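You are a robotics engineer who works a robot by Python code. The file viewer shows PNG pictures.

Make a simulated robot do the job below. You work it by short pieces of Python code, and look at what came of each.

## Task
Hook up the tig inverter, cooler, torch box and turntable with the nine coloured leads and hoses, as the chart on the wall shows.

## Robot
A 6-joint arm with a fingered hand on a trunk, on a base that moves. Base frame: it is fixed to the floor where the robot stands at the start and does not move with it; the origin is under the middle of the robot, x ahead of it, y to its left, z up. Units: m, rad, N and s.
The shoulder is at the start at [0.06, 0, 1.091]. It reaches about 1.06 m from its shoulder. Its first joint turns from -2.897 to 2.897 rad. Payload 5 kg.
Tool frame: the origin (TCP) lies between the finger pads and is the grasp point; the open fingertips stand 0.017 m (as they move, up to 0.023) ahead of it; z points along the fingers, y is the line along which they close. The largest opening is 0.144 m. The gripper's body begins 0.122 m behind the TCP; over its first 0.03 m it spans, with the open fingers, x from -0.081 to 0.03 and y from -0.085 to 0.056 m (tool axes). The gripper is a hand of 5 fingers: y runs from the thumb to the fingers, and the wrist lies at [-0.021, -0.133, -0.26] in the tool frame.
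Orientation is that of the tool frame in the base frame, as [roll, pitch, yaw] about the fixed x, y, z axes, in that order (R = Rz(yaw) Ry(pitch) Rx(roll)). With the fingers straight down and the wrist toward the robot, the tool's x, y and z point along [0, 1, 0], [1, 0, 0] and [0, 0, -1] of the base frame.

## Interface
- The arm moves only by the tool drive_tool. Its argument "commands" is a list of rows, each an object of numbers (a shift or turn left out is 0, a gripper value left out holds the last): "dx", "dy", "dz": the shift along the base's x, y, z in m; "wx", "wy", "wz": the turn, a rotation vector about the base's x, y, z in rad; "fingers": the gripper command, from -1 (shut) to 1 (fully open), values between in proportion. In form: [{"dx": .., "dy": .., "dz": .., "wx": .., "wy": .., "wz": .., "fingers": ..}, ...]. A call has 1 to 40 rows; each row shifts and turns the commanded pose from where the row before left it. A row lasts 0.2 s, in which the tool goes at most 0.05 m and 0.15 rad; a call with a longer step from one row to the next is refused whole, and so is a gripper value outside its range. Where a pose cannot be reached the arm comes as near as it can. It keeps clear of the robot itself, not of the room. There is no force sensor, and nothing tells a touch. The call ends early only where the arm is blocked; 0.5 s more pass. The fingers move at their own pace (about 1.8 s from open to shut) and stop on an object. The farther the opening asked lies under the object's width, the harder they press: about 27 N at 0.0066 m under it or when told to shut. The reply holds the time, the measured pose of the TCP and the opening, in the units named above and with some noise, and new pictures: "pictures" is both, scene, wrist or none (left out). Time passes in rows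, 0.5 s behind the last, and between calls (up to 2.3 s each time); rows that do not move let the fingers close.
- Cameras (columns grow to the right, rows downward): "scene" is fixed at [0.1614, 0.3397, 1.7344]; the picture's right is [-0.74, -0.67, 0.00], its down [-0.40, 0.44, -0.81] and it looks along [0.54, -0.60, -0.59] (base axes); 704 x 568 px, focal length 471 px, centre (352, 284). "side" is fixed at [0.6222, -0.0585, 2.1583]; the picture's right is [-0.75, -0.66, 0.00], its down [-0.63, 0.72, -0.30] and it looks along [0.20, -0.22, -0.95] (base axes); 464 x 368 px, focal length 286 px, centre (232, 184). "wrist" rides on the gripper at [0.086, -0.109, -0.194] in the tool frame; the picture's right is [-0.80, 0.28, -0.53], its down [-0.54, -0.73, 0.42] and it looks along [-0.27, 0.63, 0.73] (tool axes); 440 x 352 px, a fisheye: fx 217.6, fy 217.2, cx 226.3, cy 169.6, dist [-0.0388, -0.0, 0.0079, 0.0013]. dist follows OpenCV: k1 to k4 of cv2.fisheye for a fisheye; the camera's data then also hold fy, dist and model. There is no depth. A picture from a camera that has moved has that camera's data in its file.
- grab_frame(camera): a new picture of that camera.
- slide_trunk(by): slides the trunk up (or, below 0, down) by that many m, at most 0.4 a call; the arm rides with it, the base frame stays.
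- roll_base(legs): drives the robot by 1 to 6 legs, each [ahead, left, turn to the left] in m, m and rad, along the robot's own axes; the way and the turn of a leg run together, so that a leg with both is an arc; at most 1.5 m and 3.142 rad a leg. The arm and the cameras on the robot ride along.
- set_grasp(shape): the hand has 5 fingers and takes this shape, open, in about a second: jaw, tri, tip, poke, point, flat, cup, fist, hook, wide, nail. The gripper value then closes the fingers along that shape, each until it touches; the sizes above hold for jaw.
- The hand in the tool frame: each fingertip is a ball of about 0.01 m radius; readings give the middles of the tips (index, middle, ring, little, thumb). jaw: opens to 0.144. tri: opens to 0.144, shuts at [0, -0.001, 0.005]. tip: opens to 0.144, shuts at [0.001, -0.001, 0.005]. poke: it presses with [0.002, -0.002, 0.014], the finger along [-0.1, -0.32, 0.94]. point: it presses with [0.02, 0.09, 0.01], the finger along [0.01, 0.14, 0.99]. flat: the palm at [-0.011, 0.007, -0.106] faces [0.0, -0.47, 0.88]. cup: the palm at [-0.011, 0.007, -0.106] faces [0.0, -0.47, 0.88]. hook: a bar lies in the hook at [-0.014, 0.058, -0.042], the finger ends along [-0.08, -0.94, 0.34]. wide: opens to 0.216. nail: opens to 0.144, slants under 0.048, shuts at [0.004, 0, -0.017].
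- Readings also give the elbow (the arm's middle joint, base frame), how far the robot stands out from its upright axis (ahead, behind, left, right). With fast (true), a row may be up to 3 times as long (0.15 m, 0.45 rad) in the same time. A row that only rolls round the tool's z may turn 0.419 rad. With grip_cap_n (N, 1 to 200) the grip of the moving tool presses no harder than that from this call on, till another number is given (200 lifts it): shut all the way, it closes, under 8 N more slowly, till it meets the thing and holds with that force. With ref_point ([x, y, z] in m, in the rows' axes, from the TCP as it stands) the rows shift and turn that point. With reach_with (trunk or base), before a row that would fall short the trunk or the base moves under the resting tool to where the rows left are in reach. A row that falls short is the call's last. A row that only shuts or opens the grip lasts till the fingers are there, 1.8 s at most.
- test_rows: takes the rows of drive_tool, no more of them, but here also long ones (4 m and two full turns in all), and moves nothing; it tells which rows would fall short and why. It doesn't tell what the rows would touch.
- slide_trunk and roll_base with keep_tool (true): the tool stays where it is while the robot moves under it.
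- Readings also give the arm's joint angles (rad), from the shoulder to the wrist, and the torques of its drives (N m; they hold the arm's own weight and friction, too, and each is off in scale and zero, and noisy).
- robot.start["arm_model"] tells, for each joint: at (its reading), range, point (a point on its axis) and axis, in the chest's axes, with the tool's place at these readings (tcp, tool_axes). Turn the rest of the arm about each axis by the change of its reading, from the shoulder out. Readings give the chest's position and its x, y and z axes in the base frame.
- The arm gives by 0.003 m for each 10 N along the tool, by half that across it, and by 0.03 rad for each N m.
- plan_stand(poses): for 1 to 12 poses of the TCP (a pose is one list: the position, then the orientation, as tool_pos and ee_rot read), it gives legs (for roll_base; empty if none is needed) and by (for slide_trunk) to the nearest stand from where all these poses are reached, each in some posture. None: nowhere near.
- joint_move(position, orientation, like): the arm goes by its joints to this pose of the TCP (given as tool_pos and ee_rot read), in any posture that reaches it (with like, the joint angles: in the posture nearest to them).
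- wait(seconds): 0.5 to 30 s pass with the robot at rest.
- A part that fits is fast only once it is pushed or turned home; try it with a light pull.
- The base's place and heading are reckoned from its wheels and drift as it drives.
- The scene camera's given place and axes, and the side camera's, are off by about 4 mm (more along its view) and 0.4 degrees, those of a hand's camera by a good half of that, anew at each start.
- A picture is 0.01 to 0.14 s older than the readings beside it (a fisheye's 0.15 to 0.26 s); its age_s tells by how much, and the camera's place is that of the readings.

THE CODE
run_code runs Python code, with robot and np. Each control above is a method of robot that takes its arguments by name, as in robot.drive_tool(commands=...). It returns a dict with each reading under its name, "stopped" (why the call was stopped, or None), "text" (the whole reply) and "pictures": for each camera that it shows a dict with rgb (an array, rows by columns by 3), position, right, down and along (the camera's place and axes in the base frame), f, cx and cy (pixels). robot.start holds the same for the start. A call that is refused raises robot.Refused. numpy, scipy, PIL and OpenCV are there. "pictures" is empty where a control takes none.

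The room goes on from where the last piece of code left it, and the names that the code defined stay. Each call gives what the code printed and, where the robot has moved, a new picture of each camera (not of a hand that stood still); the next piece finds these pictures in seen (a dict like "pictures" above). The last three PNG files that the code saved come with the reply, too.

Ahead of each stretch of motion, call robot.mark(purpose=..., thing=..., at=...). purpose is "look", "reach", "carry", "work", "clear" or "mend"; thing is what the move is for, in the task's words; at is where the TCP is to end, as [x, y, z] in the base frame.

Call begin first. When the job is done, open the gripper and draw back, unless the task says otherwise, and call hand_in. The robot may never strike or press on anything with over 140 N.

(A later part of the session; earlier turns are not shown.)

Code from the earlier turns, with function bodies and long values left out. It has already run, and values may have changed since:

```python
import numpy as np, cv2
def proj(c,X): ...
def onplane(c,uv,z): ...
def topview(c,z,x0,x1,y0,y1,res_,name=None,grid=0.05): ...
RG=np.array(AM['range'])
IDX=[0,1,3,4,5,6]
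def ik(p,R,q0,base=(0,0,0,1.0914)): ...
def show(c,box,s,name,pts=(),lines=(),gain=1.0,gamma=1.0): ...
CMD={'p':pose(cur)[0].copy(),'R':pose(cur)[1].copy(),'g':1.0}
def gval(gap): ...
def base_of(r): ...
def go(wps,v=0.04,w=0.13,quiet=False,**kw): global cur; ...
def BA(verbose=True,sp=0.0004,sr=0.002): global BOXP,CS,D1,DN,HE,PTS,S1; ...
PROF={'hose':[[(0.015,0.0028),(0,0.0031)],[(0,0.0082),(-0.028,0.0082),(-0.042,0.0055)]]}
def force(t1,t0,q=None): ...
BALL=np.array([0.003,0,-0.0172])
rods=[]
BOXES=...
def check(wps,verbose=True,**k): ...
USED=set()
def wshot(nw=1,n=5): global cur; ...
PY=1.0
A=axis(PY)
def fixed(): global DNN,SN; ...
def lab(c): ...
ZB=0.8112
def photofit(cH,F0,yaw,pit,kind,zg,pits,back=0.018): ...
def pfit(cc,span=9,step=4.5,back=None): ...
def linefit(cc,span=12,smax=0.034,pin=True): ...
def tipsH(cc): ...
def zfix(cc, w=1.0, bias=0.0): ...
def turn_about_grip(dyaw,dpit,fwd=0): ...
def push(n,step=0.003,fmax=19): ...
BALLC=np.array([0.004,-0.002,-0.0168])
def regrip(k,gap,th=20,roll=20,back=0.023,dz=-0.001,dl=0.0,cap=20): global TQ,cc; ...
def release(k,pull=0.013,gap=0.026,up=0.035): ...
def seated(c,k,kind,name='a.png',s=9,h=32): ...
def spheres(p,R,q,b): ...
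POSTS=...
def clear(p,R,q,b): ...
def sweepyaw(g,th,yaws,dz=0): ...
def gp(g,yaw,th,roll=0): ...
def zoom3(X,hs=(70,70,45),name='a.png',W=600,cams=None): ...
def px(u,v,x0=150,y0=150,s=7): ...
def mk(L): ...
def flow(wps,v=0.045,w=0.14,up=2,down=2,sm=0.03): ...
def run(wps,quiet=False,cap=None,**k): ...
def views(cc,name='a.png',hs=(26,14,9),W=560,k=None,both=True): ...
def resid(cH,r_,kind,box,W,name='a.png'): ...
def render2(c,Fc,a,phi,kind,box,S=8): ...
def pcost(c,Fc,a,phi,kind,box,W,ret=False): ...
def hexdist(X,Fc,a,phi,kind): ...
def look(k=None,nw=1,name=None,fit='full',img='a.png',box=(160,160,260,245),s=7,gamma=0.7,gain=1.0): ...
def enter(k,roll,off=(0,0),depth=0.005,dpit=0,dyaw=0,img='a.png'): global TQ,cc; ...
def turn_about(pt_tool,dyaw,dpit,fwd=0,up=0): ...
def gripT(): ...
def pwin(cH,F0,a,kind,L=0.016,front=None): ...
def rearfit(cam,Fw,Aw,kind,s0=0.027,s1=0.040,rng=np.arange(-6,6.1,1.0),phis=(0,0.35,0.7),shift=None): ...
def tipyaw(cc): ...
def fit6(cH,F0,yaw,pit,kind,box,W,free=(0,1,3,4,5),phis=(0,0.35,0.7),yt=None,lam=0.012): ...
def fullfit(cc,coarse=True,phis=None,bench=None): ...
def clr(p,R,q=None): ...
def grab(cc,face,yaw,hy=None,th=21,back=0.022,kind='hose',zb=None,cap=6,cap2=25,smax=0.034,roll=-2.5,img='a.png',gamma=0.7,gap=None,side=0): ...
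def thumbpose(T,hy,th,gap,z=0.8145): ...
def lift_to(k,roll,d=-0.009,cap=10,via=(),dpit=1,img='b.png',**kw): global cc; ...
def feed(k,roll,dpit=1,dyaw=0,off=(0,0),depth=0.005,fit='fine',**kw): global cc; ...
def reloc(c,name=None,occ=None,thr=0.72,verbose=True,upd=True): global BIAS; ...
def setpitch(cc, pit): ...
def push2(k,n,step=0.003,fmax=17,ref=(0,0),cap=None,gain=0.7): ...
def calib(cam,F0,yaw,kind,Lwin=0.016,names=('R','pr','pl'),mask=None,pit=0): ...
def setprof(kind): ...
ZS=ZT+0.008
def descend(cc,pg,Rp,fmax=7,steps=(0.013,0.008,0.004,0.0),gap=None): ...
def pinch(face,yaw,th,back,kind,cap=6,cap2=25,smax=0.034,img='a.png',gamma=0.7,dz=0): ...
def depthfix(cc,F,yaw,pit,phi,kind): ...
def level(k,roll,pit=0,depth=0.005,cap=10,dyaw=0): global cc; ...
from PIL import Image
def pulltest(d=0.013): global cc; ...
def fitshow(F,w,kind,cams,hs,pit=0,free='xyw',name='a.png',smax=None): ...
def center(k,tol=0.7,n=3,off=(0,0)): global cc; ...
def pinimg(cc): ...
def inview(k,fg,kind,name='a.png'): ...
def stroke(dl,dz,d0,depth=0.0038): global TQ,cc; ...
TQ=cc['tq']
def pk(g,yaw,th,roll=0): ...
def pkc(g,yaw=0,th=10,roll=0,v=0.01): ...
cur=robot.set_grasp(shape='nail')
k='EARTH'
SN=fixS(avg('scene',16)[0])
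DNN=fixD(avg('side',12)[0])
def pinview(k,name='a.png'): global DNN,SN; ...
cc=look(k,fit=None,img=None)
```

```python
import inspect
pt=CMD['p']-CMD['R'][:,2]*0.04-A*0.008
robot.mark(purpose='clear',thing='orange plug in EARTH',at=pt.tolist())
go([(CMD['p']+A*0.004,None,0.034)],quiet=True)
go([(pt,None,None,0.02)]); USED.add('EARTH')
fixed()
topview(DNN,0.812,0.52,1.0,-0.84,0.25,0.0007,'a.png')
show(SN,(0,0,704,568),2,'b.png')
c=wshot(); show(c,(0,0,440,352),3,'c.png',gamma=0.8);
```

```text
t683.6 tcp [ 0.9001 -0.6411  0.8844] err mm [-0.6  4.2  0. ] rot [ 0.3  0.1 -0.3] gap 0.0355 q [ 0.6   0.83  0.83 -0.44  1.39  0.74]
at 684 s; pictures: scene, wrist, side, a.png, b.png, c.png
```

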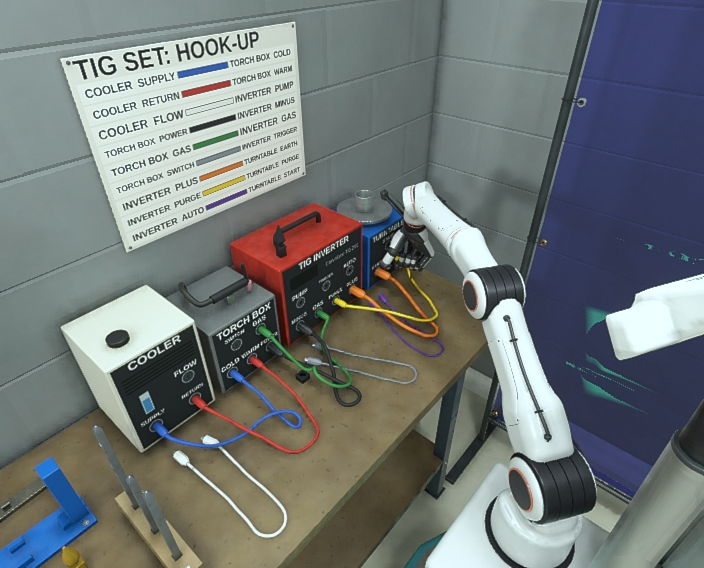

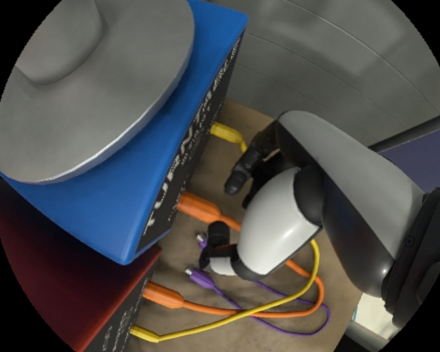

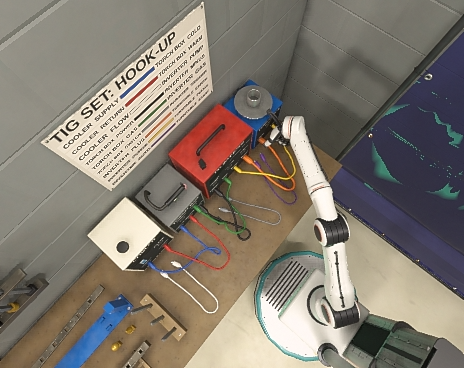

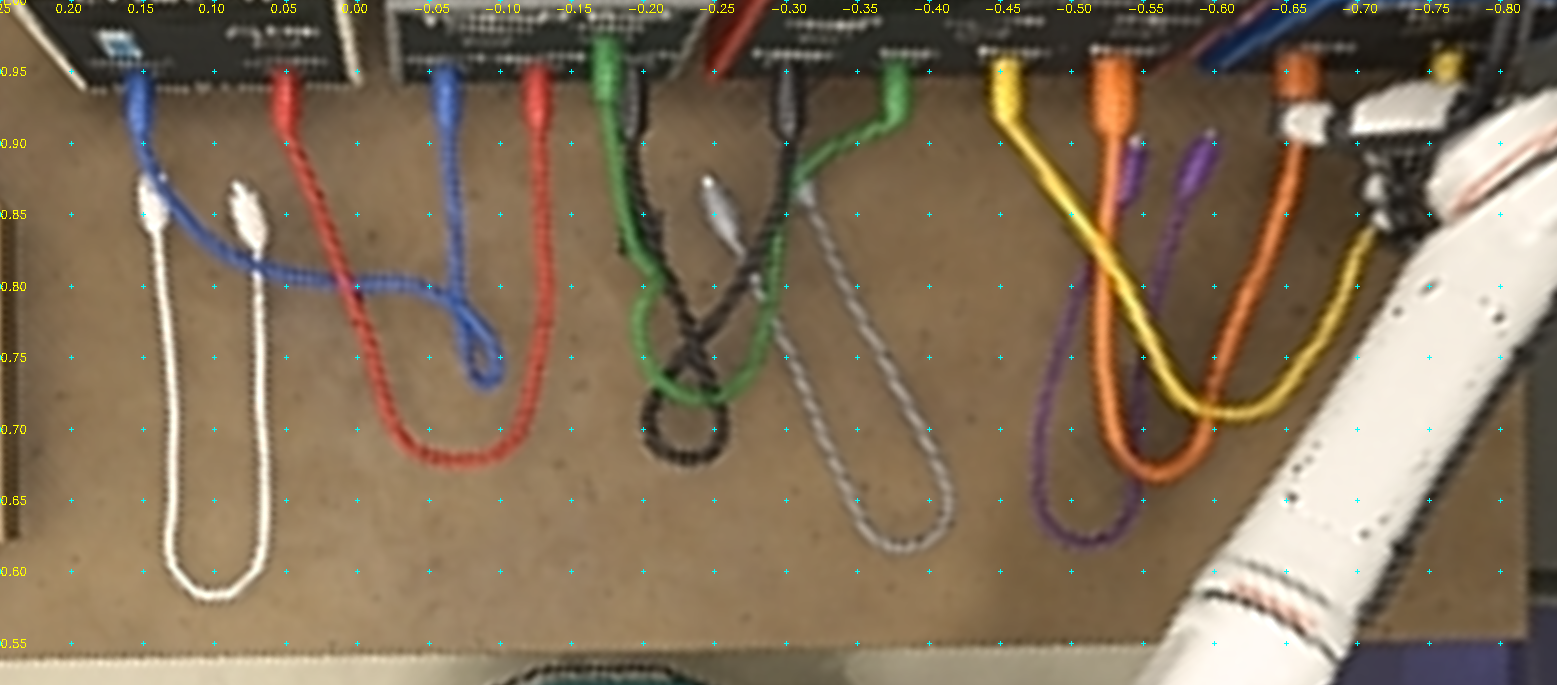

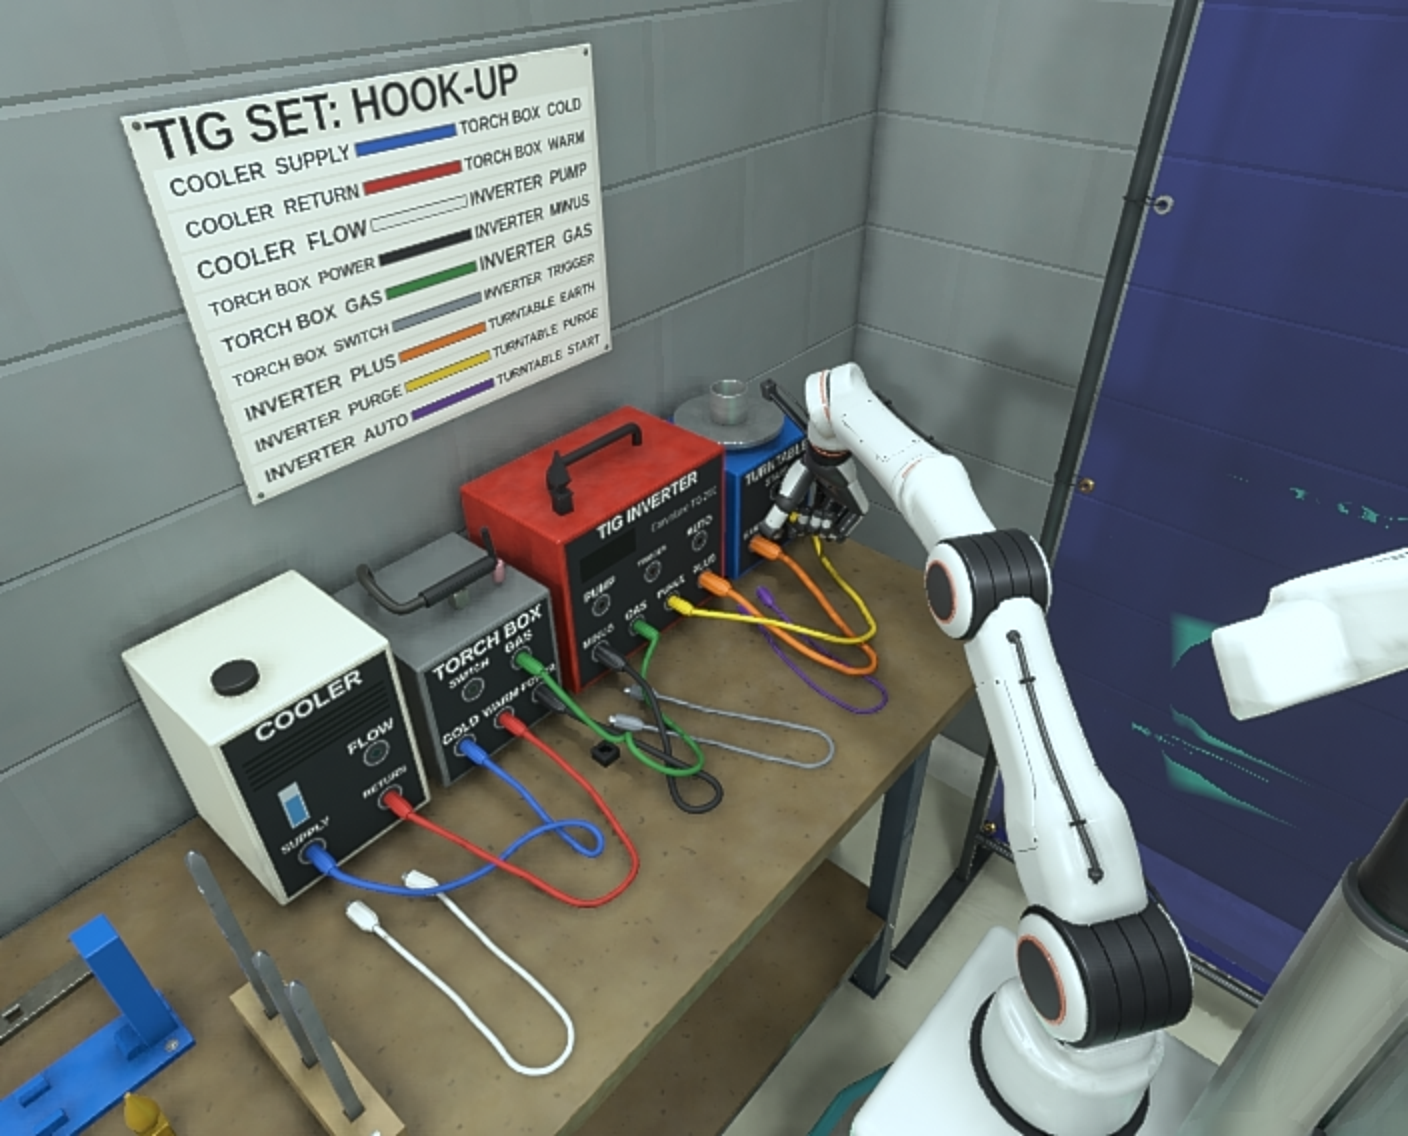

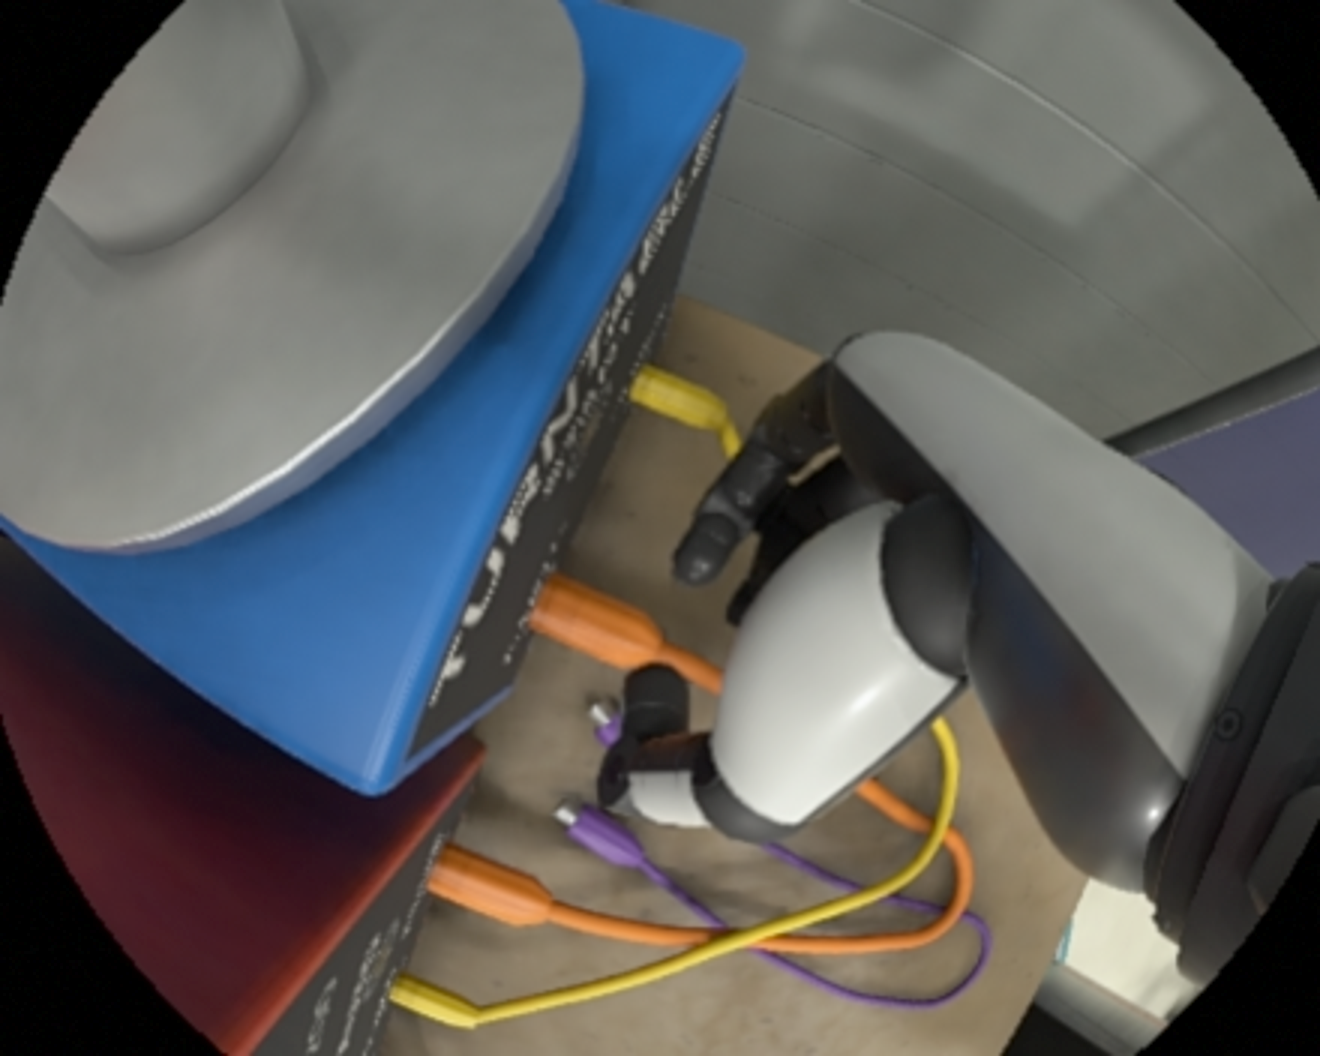

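```python
import types
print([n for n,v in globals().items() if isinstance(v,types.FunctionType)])
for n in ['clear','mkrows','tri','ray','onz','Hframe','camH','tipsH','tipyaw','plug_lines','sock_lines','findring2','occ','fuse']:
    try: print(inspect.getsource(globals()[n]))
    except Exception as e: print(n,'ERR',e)
print(np.array(cur['fingertips']), BALL, BALLC, ZB)
```

```text
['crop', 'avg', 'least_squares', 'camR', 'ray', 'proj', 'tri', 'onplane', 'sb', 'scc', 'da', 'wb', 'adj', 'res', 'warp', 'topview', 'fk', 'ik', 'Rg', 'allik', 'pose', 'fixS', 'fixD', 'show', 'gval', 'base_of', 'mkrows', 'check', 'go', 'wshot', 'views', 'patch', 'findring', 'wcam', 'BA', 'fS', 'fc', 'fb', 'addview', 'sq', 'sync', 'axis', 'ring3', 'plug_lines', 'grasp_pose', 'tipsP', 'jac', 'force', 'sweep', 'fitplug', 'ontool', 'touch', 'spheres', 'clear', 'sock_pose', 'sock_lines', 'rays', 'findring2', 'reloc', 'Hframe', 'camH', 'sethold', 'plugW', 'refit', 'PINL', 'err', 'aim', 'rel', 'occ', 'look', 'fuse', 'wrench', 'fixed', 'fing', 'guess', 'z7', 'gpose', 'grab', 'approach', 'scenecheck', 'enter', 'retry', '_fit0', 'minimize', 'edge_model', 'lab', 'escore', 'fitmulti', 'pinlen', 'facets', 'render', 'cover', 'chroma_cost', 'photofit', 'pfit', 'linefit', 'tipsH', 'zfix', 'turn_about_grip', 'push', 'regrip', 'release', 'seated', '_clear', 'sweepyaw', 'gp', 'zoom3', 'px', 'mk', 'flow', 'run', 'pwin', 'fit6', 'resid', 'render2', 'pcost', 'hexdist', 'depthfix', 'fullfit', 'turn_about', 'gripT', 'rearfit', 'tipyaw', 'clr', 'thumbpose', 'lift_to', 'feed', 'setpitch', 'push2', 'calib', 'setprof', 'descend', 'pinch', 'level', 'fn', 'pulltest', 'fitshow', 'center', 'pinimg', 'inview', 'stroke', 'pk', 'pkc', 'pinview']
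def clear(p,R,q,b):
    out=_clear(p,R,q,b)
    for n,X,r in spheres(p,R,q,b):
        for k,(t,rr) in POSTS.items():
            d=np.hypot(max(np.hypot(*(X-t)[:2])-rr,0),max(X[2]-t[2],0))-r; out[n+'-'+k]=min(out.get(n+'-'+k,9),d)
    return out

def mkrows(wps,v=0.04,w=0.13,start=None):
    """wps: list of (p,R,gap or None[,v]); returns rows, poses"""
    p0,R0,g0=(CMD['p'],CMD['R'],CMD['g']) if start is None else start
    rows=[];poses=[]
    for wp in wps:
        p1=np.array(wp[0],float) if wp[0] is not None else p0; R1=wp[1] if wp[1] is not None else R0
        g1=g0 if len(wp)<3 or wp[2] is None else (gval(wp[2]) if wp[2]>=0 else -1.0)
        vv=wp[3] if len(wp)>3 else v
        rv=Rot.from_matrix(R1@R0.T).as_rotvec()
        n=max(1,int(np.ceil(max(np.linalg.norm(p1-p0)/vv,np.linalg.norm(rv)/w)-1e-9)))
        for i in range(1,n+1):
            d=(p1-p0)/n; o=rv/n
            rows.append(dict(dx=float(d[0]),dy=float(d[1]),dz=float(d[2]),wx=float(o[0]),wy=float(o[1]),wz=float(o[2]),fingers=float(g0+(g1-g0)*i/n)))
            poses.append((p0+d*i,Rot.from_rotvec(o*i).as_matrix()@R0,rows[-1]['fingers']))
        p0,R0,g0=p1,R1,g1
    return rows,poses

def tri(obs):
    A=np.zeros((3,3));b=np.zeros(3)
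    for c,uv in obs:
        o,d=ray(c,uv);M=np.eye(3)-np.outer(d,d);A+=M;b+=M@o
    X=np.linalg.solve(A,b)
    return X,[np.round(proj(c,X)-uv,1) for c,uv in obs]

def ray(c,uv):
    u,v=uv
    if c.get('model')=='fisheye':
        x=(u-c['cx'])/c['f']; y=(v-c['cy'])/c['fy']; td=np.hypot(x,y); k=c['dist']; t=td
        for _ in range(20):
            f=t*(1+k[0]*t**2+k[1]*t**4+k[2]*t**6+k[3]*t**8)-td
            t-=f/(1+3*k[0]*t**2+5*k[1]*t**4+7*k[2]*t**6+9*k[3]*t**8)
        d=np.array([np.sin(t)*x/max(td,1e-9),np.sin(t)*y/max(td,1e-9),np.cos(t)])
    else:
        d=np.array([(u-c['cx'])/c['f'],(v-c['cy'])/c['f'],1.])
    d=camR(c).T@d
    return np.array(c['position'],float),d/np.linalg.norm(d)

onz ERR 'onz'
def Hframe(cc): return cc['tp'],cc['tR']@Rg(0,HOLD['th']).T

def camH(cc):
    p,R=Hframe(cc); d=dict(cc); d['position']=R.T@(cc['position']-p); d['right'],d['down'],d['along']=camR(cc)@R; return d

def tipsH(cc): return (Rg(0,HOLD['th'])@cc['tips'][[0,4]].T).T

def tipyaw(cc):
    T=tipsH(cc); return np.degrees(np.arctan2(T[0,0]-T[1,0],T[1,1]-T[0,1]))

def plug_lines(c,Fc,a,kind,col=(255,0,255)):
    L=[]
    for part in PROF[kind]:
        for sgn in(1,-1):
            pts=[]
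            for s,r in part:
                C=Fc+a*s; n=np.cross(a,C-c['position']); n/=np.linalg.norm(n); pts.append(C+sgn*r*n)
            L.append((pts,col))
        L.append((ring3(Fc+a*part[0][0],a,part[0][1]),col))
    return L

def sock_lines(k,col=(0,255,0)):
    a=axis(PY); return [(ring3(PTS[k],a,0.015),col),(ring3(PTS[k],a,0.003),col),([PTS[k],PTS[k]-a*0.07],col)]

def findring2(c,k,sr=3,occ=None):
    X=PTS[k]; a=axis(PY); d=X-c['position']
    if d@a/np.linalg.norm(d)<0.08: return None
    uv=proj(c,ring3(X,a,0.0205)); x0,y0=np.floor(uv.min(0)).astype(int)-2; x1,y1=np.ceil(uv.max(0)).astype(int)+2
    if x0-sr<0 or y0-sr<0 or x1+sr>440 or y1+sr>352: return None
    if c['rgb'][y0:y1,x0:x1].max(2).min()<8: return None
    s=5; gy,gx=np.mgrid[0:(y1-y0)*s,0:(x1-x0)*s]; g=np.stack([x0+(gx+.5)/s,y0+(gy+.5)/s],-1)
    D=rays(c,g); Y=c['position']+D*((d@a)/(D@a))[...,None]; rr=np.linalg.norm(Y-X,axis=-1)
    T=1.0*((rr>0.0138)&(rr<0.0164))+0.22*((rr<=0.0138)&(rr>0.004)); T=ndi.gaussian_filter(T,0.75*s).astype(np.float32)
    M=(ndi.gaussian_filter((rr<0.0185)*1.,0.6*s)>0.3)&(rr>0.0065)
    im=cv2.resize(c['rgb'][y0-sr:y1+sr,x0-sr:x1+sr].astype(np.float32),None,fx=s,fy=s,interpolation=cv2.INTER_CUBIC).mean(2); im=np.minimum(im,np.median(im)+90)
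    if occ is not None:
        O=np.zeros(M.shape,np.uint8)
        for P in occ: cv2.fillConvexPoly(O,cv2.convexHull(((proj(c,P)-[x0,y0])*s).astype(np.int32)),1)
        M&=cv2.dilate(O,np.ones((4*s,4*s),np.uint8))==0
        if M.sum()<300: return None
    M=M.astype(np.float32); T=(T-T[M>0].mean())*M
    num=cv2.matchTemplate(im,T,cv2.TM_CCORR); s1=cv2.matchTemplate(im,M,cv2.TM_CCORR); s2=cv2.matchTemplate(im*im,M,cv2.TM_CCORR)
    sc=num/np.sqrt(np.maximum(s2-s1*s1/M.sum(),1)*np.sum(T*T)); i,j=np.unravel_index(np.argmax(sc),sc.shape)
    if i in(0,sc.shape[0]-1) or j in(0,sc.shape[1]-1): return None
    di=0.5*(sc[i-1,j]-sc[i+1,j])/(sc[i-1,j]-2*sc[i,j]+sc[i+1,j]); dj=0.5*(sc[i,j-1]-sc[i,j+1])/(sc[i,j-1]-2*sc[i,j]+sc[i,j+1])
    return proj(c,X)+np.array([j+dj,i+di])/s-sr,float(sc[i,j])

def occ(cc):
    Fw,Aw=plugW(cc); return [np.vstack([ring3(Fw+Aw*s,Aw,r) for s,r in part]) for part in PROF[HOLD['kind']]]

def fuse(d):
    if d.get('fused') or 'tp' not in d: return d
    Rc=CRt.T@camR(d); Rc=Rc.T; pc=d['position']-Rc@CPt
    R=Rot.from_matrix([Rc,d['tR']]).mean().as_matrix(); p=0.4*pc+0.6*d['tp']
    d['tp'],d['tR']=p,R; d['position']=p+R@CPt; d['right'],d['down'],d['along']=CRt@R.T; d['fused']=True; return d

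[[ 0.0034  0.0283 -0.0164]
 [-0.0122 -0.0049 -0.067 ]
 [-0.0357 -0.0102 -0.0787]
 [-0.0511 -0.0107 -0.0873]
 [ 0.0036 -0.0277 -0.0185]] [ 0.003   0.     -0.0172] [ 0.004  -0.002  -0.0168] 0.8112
at 684 s; pictures: none, as the robot has not moved
```

```python
print(POSTS)
cc=reloc(c,upd=False)
ims=[show(SN,(310,260,470,380),6,None,gamma=0.8),show(DNN,(215,120,321,200),9.05,None,gamma=0.9)]
Image.fromarray(np.hstack([i[:720] for i in ims])).save('a.png')
```

```text
{'finial': (array([ 0.993, -0.294,  1.165]), 0.016), 'torchcap': (array([ 1.   , -0.182,  1.1  ]), 0.012), 'torchbody': (array([ 1.  , -0.11,  1.06]), 0.015), 'torchbody2': (array([ 1.  , -0.06,  1.06]), 0.015), 'plate': (array([ 1.045, -0.69 ,  1.035]), 0.09)}
reloc [0.6 0.8 0.2 0.  0.  0. ]
at 684 s; pictures: a.png
```

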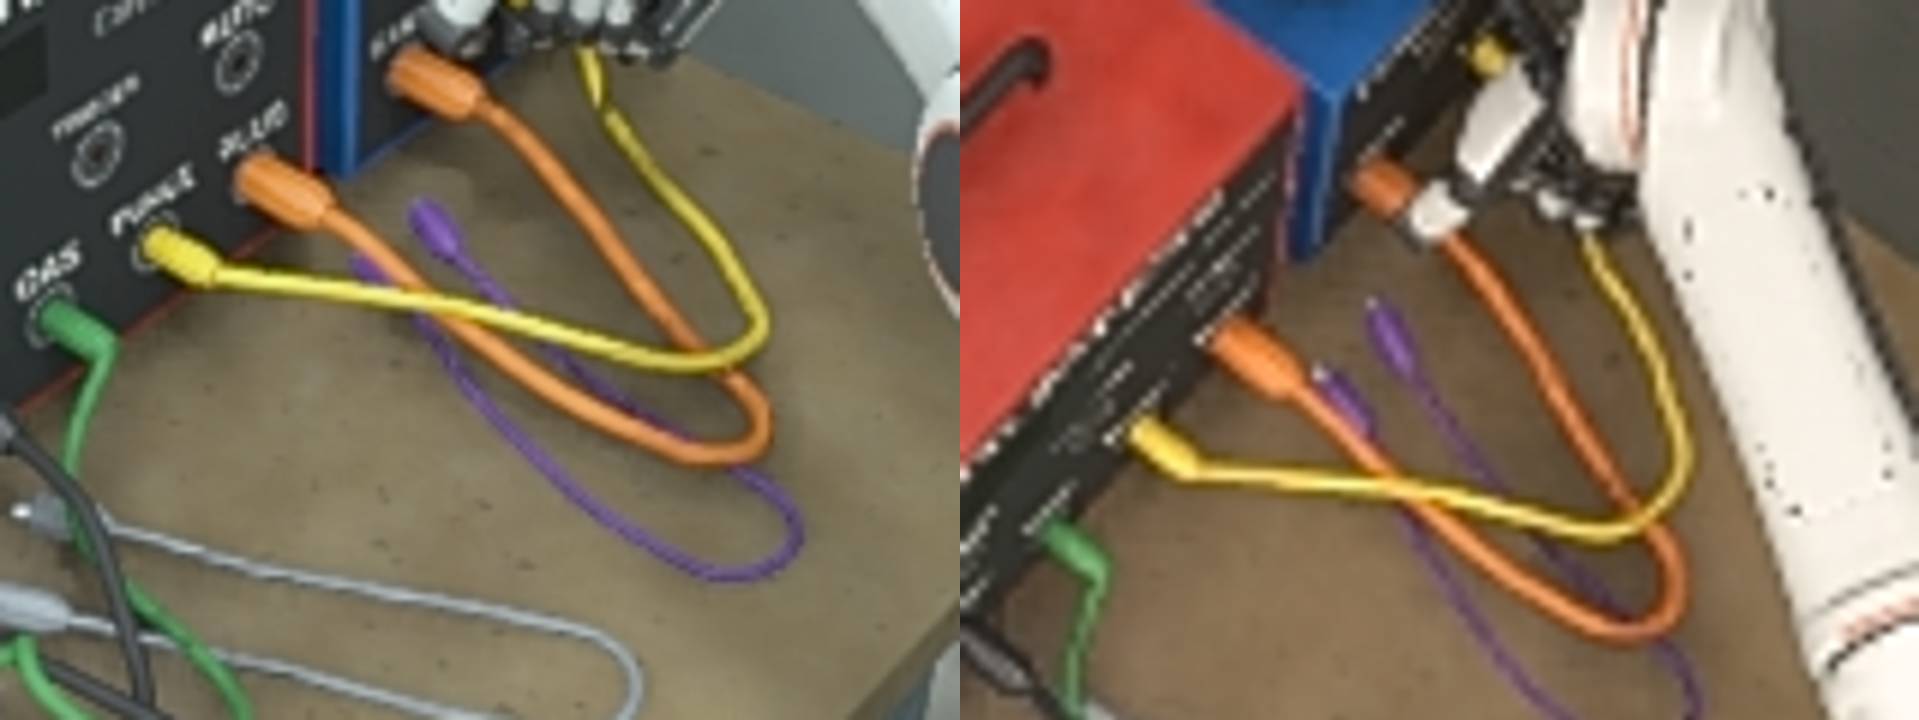

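```python
def dens(P,n=300):
    P=np.array(P,float); s=np.r_[0,np.cumsum(np.linalg.norm(np.diff(P,axis=0),axis=1))]; t=np.linspace(0,s[-1],n); return np.c_[np.interp(t,s,P[:,0]),np.interp(t,s,P[:,1])]
def curve3(c1,P1,others,zs=np.arange(0.806,0.96,0.001)):
    out=[]
    for uv in P1:
        X=np.array([onplane(c1,uv,z) for z in zs]); cost=0
        for c2,P2 in others:
            D=np.linalg.norm(proj(c2,X)[:,None]-dens(P2)[None],axis=2).min(1); cost=cost+np.minimum(D,4)**2
        i=np.argmin(cost); out.append(X[i]); print(X[i].round(3),'%.1f'%np.sqrt(cost[i]),end=' | ')
    print(); return np.array(out)
S_=lambda P:np.array(P)/6+[310,260]; D_=lambda P:(np.array(P)-[960,0])/9.05+[215,120]; W_=lambda P:np.array(P)/3
OR=curve3(SN,S_([(330,207),(400,275),(470,340),(540,390),(620,430),(700,455),(750,445),(762,415),(735,380),(670,310),(600,225),(540,155),(485,105)]),[(DNN,D_([(1300,388),(1350,440),(1420,510),(1500,575),(1580,622),(1640,630),(1675,600),(1668,550),(1620,490),(1560,390),(1510,310),(1445,238)])),(cc,W_([(550,910),(640,935),(740,942),(840,945),(920,938),(962,900),(958,850),(925,825),(865,790),(720,680),(665,655)]))])
YE=curve3(SN,S_([(215,270),(330,288),(450,308),(560,335),(660,358),(720,360),(760,325),(735,265),(680,205),(610,120)]),[(DNN,D_([(1200,470),(1300,478),(1400,488),(1500,508),(1600,535),(1650,520),(1685,460),(1665,380),(1630,310),(1590,240)])),(cc,W_([(475,1018),(600,985),(740,940),(860,895),(925,850),(948,780),(935,720)]))])
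f1=fitshow([0.897,-0.543,ZS],-15,'signal',(cc,DNN),(25,12),name='a.png')
f2=fitshow([0.897,-0.595,ZS],-25,'signal',(SN,DNN),(14,12),name='b.png')
```

```text
[ 0.897 -0.515  0.866] 1.4 | [ 0.849 -0.512  0.85 ] 0.5 | [ 0.805 -0.514  0.832] 0.4 | [ 0.764 -0.518  0.821] 0.5 | [ 0.721 -0.524  0.817] 0.8 | [ 0.684 -0.538  0.814] 0.2 | [ 0.67  -0.559  0.814] 0.5 | [ 0.682 -0.589  0.806] 1.1 | [ 0.702 -0.594  0.814] 0.4 | [ 0.75  -0.605  0.825] 0.6 | [ 0.805 -0.619  0.842] 0.3 | [ 0.855 -0.632  0.854] 0.6 | [ 0.895 -0.637  0.864] 1.3 | 
[ 0.908 -0.442  0.864] 1.0 | [ 0.864 -0.477  0.855] 0.6 | [ 0.817 -0.513  0.846] 0.5 | [ 0.772 -0.543  0.835] 0.6 | [ 0.732 -0.572  0.825] 1.4 | [ 0.715 -0.599  0.816] 1.1 | [ 0.721 -0.645  0.806] 2.1 | [ 0.746 -0.656  0.825] 0.8 | [ 0.807 -0.697  0.808] 4.0 | [ 0.792 -0.6    0.924] 4.0 | 
(array([ 0.8967, -0.545 ,  0.8115]), np.float64(-11.69748809054062), 0.0, np.float64(5.607899202440256))
(array([ 0.9001, -0.5958,  0.8115]), np.float64(-24.271123020245124), 0.0, np.float64(5.397029860007765))
at 684 s; pictures: a.png, b.png
```

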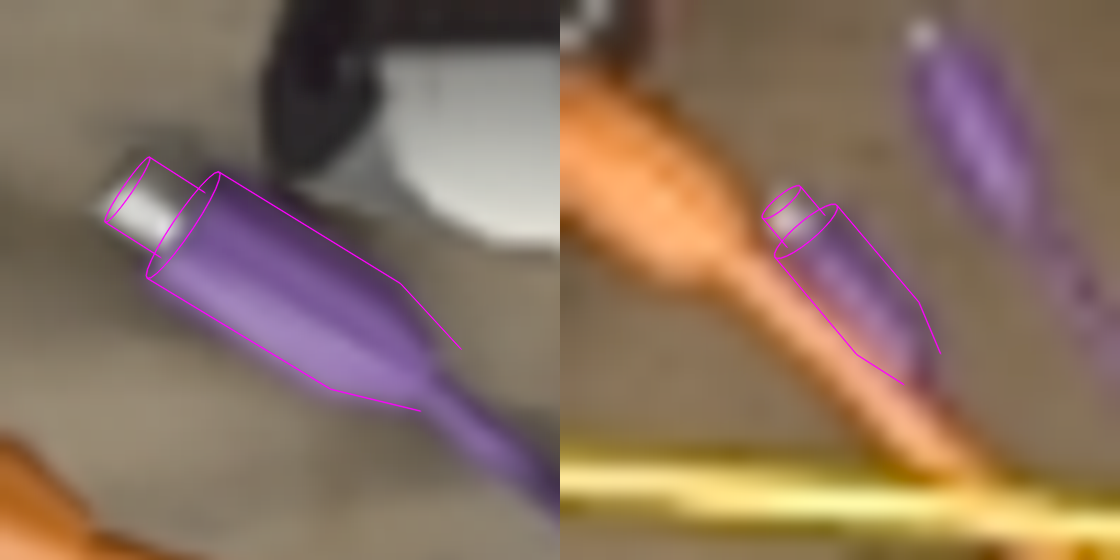

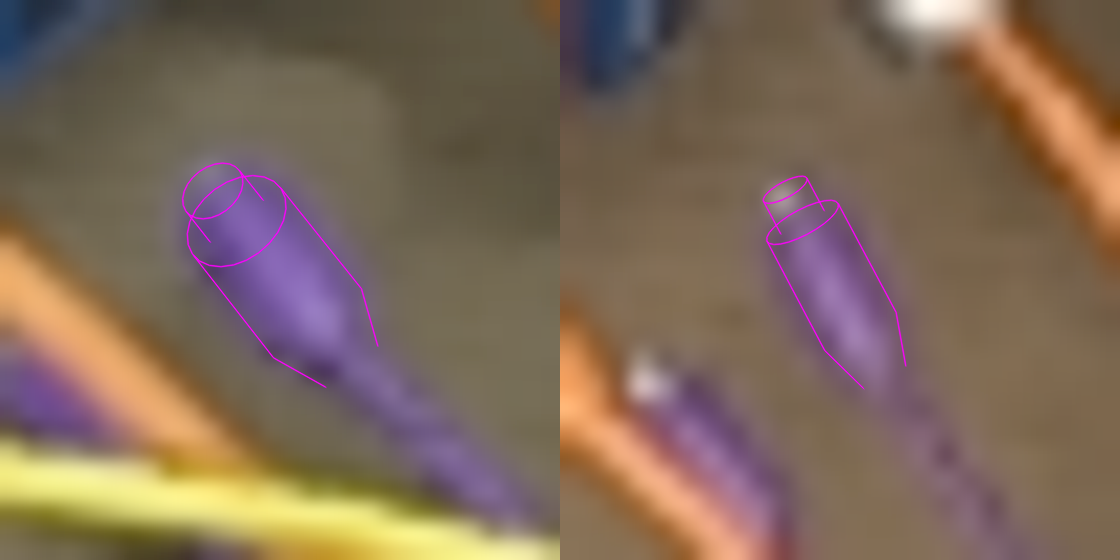

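```python
q0=np.array(cur['joint angles']); bb=base_of(cur)
for k in ['FLOW','SWITCH','PUMP','TRIGGER','AUTO','START']:
    for roll in (0,10,20):
        p,R=gp(PTS[k]-A*0.021,PY,20,roll); q,e=ik(p,R,q0,bb); cl=clear(p,R,q,bb)
        print(k,roll,'e%.4f'%e,np.round(q[IDX],2),{a:round(v*1e3) for a,v in sorted(cl.items(),key=lambda a:a[1])[:3]})
print(RG[IDX].round(2).tolist())
for g in [(0.645,-0.38),(0.58,-0.43),(0.515,-0.475),(0.52,-0.33),(0.55,-0.25)]:
    for yaw,th in ((0,10),(0,0),(20,0),(-20,0),(0,-10)):
        p,R=gp([g[0],g[1],0.8133],yaw,th); q,e=ik(p,R,q0,bb); print(g,yaw,th,'e%.4f'%e,np.round(q[IDX],2))
zoom3([0.993,-0.294,1.11],hs=(30,18),cams=(SN,DNN),name='a.png')
zoom3([0.82,-0.2,0.82],hs=(85,60),cams=(SN,DNN),name='b.png',W=900)
```

```text
FLOW 0 e0.0000 [-0.61  0.91  0.71 -1.39  2.03  1.6 ] {'thumb-cool': 26, 'knuckle-cool': 26, 'knuckle-torch': 35}
FLOW 10 e0.0000 [-0.56  0.8   0.85 -1.15  1.83  1.73] {'thumb-cool': 26, 'knuckle-cool': 27, 'knuckle-torch': 27}
FLOW 20 e0.0000 [-0.51  0.71  0.97 -0.92  1.65  1.81] {'thumb-cool': 25, 'knuckle-torch': 26, 'knuckle-cool': 32}
SWITCH 0 e0.0000 [-0.44  0.63  1.17 -1.24  1.68  1.77] {'thumb-torch': 25, 'knuckle-torch': 27, 'thumb-cool': 34}
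SWITCH 10 e0.0000 [-0.38  0.57  1.22 -1.04  1.55  1.78] {'thumb-torch': 25, 'knuckle-torch': 25, 'thumb-cool': 41}
SWITCH 20 e0.0000 [-0.31  0.52  1.27 -0.82  1.42  1.76] {'knuckle-torch': 25, 'thumb-torch': 25, 'thumb-cool': 51}
PUMP 0 e0.0000 [-0.1   0.46  1.44 -1.14  1.31  1.73] {'thumb-inv': 24, 'knuckle-inv': 24, 'thumb-torch': 31}
PUMP 10 e0.0000 [-0.03  0.44  1.42 -0.91  1.25  1.62] {'thumb-inv': 24, 'knuckle-inv': 24, 'thumb-torch': 37}
PUMP 20 e0.0000 [ 0.04  0.43  1.4  -0.69  1.21  1.5 ] {'thumb-inv': 24, 'knuckle-inv': 24, 'cam-finial': 26}
TRIGGER 0 e0.0000 [ 0.07  0.45  1.45 -1.08  1.17  1.64] {'cam-finial': 18, 'thumb-inv': 24, 'knuckle-inv': 24}
TRIGGER 10 e0.0000 [ 0.13  0.45  1.4  -0.84  1.15  1.49] {'thumb-inv': 24, 'knuckle-inv': 24, 'cam-finial': 25}
TRIGGER 20 e0.0000 [ 0.21  0.47  1.34 -0.61  1.17  1.32] {'thumb-inv': 24, 'knuckle-inv': 24, 'cam-finial': 52}
AUTO 0 e0.0000 [ 0.23  0.5   1.38 -1.01  1.06  1.52] {'thumb-inv': 24, 'knuckle-inv': 24, 'knuckle-tt': 41}
AUTO 10 e0.0000 [ 0.3   0.52  1.3  -0.76  1.1   1.32] {'thumb-inv': 24, 'knuckle-inv': 24, 'knuckle-tt': 31}
AUTO 20 e0.0000 [ 0.36  0.56  1.2  -0.55  1.18  1.13] {'thumb-inv': 24, 'knuckle-tt': 25, 'knuckle-inv': 26}
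START 0 e0.0000 [ 0.5   0.72  1.02 -0.81  1.    1.16] {'thumb-tt': 23, 'knuckle-tt': 25, 'knuckle-plate': 35}
START 10 e0.0000 [ 0.55  0.81  0.83 -0.62  1.18  0.93] {'thumb-tt': 23, 'knuckle-tt': 23, 'thumb-plate': 36}
START 20 e0.0000 [ 0.6   0.96  0.54 -0.52  1.45  0.73] {'thumb-tt': 23, 'knuckle-tt': 23, 'thumb-plate': 32}
[[-2.86, 2.86], [-1.47, 2.06], [0.03, 2.57], [-2.86, 2.86], [-2.86, 2.86], [-3.0, 3.0]]
(0.645, -0.38) 0 10 e0.0000 [ 0.03 -0.02  2.36 -1.18  1.    1.98]
(0.645, -0.38) 0 0 e0.0000 [ 0.03  0.07  2.23 -1.12  1.17  1.73]
(0.645, -0.38) 20 0 e0.0000 [ 0.08 -0.04  2.36 -1.15  0.89  1.59]
(0.645, -0.38) -20 0 e0.0000 [ 0.03  0.19  2.09 -1.06  1.41  1.85]
(0.645, -0.38) 0 -10 e0.0000 [ 0.03  0.17  2.1  -1.11  1.35  1.52]
(0.58, -0.43) 0 10 e0.0000 [ 0.21 -0.19  2.53 -1.2   0.87  1.92]
(0.58, -0.43) 0 0 e0.0000 [ 0.18 -0.09  2.41 -1.14  1.05  1.69]
(0.58, -0.43) 20 0 e0.0000 [ 0.27 -0.2   2.52 -1.15  0.76  1.5 ]
(0.58, -0.43) -20 0 e0.0000 [ 0.16  0.04  2.27 -1.09  1.3   1.83]
(0.58, -0.43) 0 -10 e0.0000 [ 0.17  0.02  2.29 -1.13  1.23  1.5 ]
(0.515, -0.475) 0 10 e0.0235 [ 0.44 -0.27  2.57 -1.1   0.78  1.67]
(0.515, -0.475) 0 0 e0.0000 [ 0.38 -0.24  2.55 -1.15  0.93  1.6 ]
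(0.515, -0.475) 20 0 e0.0178 [ 0.51 -0.29  2.57 -1.01  0.65  1.22]
(0.515, -0.475) -20 0 e0.0000 [ 0.33 -0.11  2.43 -1.11  1.19  1.77]
(0.515, -0.475) 0 -10 e0.0000 [ 0.33 -0.12  2.44 -1.16  1.12  1.45]
(0.52, -0.33) 0 10 e0.0332 [-0.16 -0.28  2.57 -1.11  1.24  1.93]
(0.52, -0.33) 0 0 e0.0034 [-0.14 -0.26  2.57 -1.09  1.28  1.8 ]
(0.52, -0.33) 20 0 e0.0340 [-0.09 -0.31  2.57 -1.08  1.13  1.51]
(0.52, -0.33) -20 0 e0.0000 [-0.12 -0.13  2.45 -1.02  1.45  1.96]
(0.52, -0.33) 0 -10 e0.0000 [-0.12 -0.14  2.46 -1.07  1.4   1.62]
(0.55, -0.25) 0 10 e0.0000 [-0.43 -0.21  2.55 -1.11  1.3   2.16]
(0.55, -0.25) 0 0 e0.0000 [-0.38 -0.12  2.44 -1.04  1.4   1.92]
(0.55, -0.25) 20 0 e0.0010 [-0.38 -0.26  2.57 -1.11  1.21  1.76]
(0.55, -0.25) -20 0 e0.0000 [-0.33 -0.    2.31 -0.96  1.56  2.05]
(0.55, -0.25) 0 -10 e0.0000 [-0.33 -0.01  2.33 -1.02  1.52  1.71]
at 684 s; pictures: a.png, b.png
```

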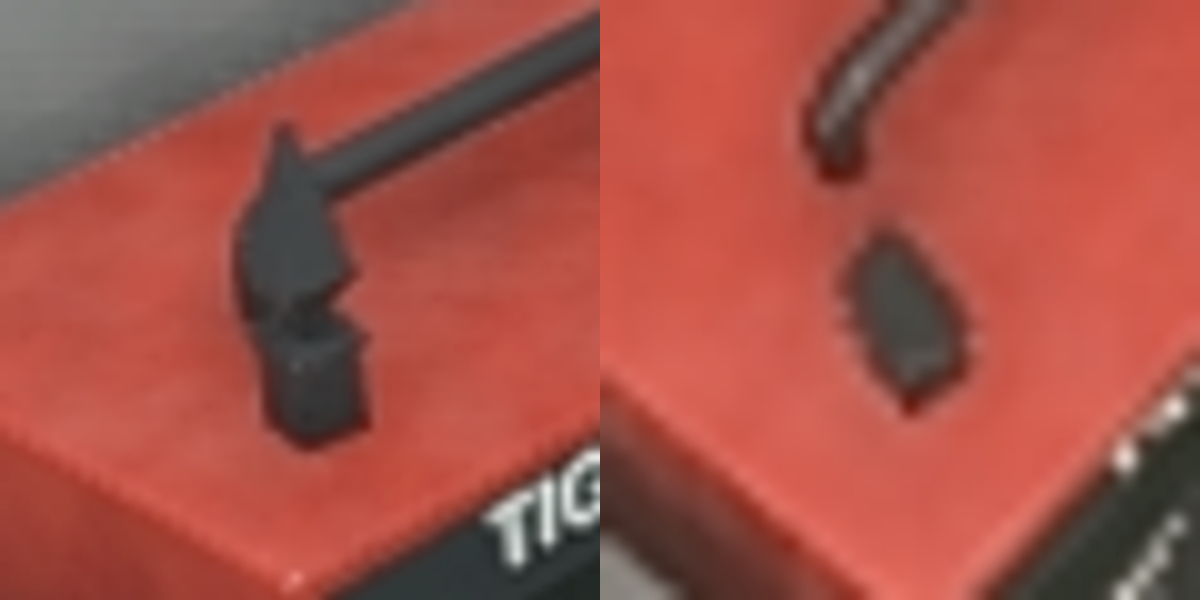

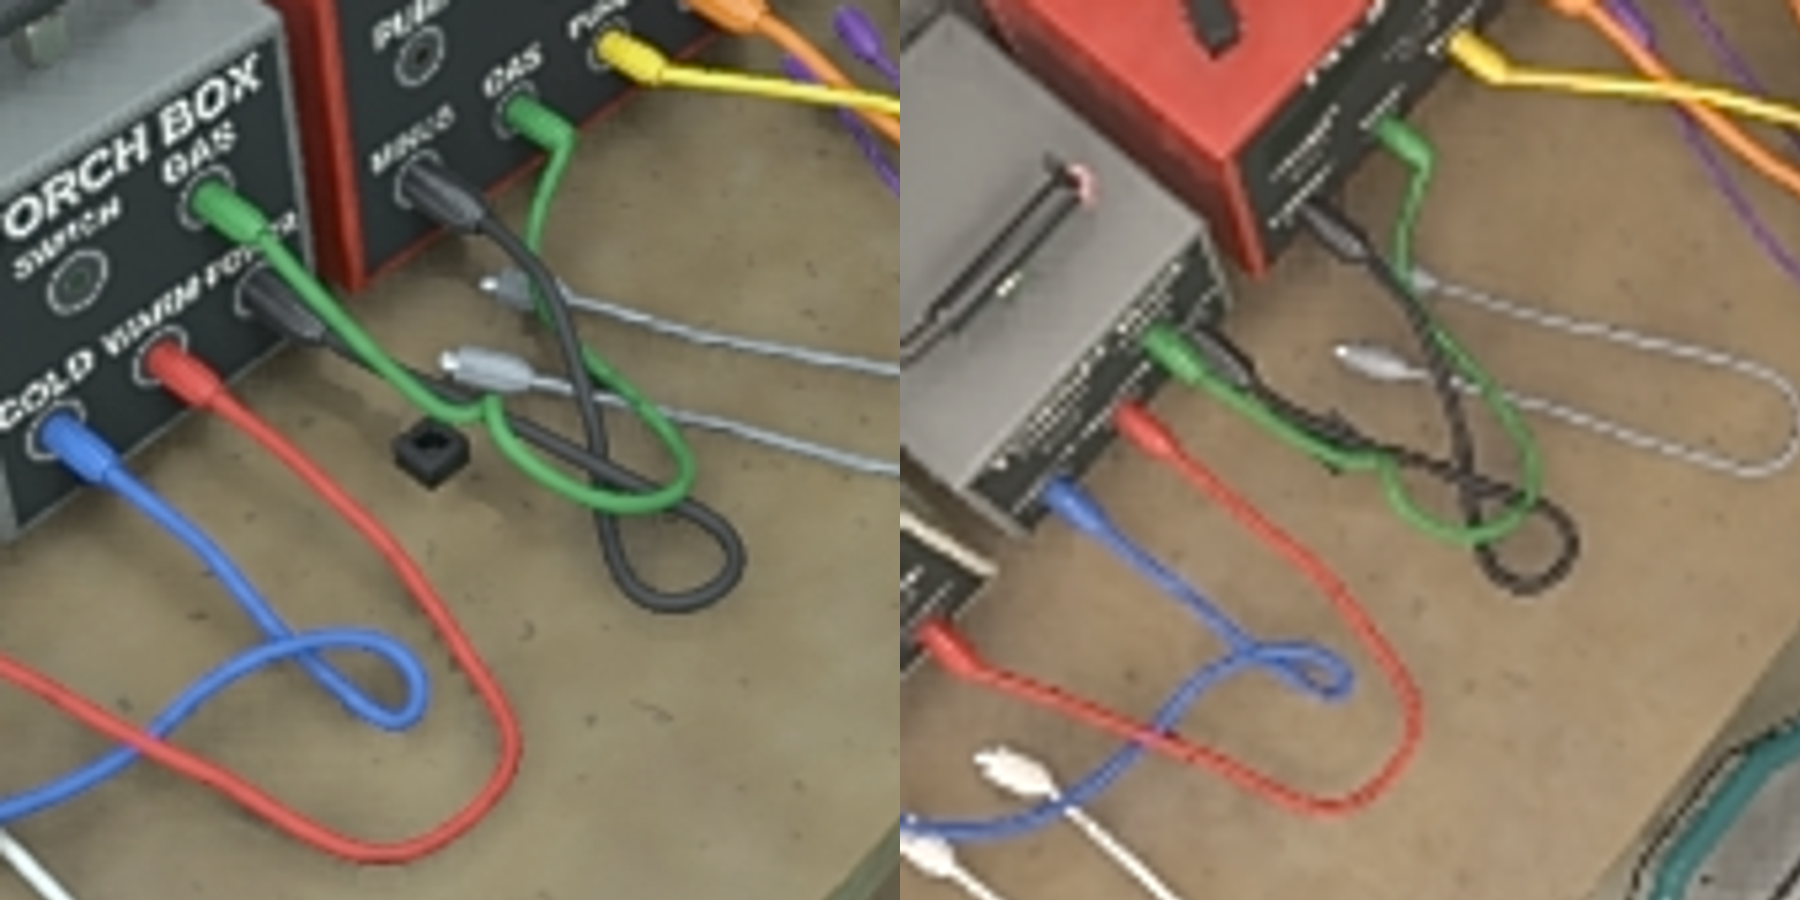

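```python
a=topview(SN,0.8065,0.5,0.95,-0.12,0.28,0.0005); b=topview(DNN,0.8065,0.5,0.95,-0.12,0.28,0.0005)
Image.fromarray(np.hstack([a,b])).save('a.png')
fW1=fitshow([0.865,0.08,ZS],15,'signal',(SN,DNN),(18,12),name='b.png')
fW2=fitshow([0.878,0.143,ZS],0,'signal',(SN,DNN),(18,12),name='c.png')
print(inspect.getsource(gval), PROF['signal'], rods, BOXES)
```

```text
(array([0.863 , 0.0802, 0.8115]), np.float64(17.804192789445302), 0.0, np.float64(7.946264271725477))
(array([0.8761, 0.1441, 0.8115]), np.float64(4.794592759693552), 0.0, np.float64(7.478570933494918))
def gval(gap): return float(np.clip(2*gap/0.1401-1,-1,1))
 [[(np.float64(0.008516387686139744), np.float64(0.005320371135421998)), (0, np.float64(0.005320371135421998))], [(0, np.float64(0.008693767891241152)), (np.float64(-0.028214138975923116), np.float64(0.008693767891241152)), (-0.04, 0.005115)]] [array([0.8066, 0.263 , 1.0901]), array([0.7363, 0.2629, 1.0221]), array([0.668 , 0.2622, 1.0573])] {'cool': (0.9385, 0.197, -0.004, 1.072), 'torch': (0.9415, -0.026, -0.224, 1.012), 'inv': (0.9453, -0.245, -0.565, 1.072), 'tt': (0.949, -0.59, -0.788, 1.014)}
at 684 s; pictures: a.png, b.png, c.png
```

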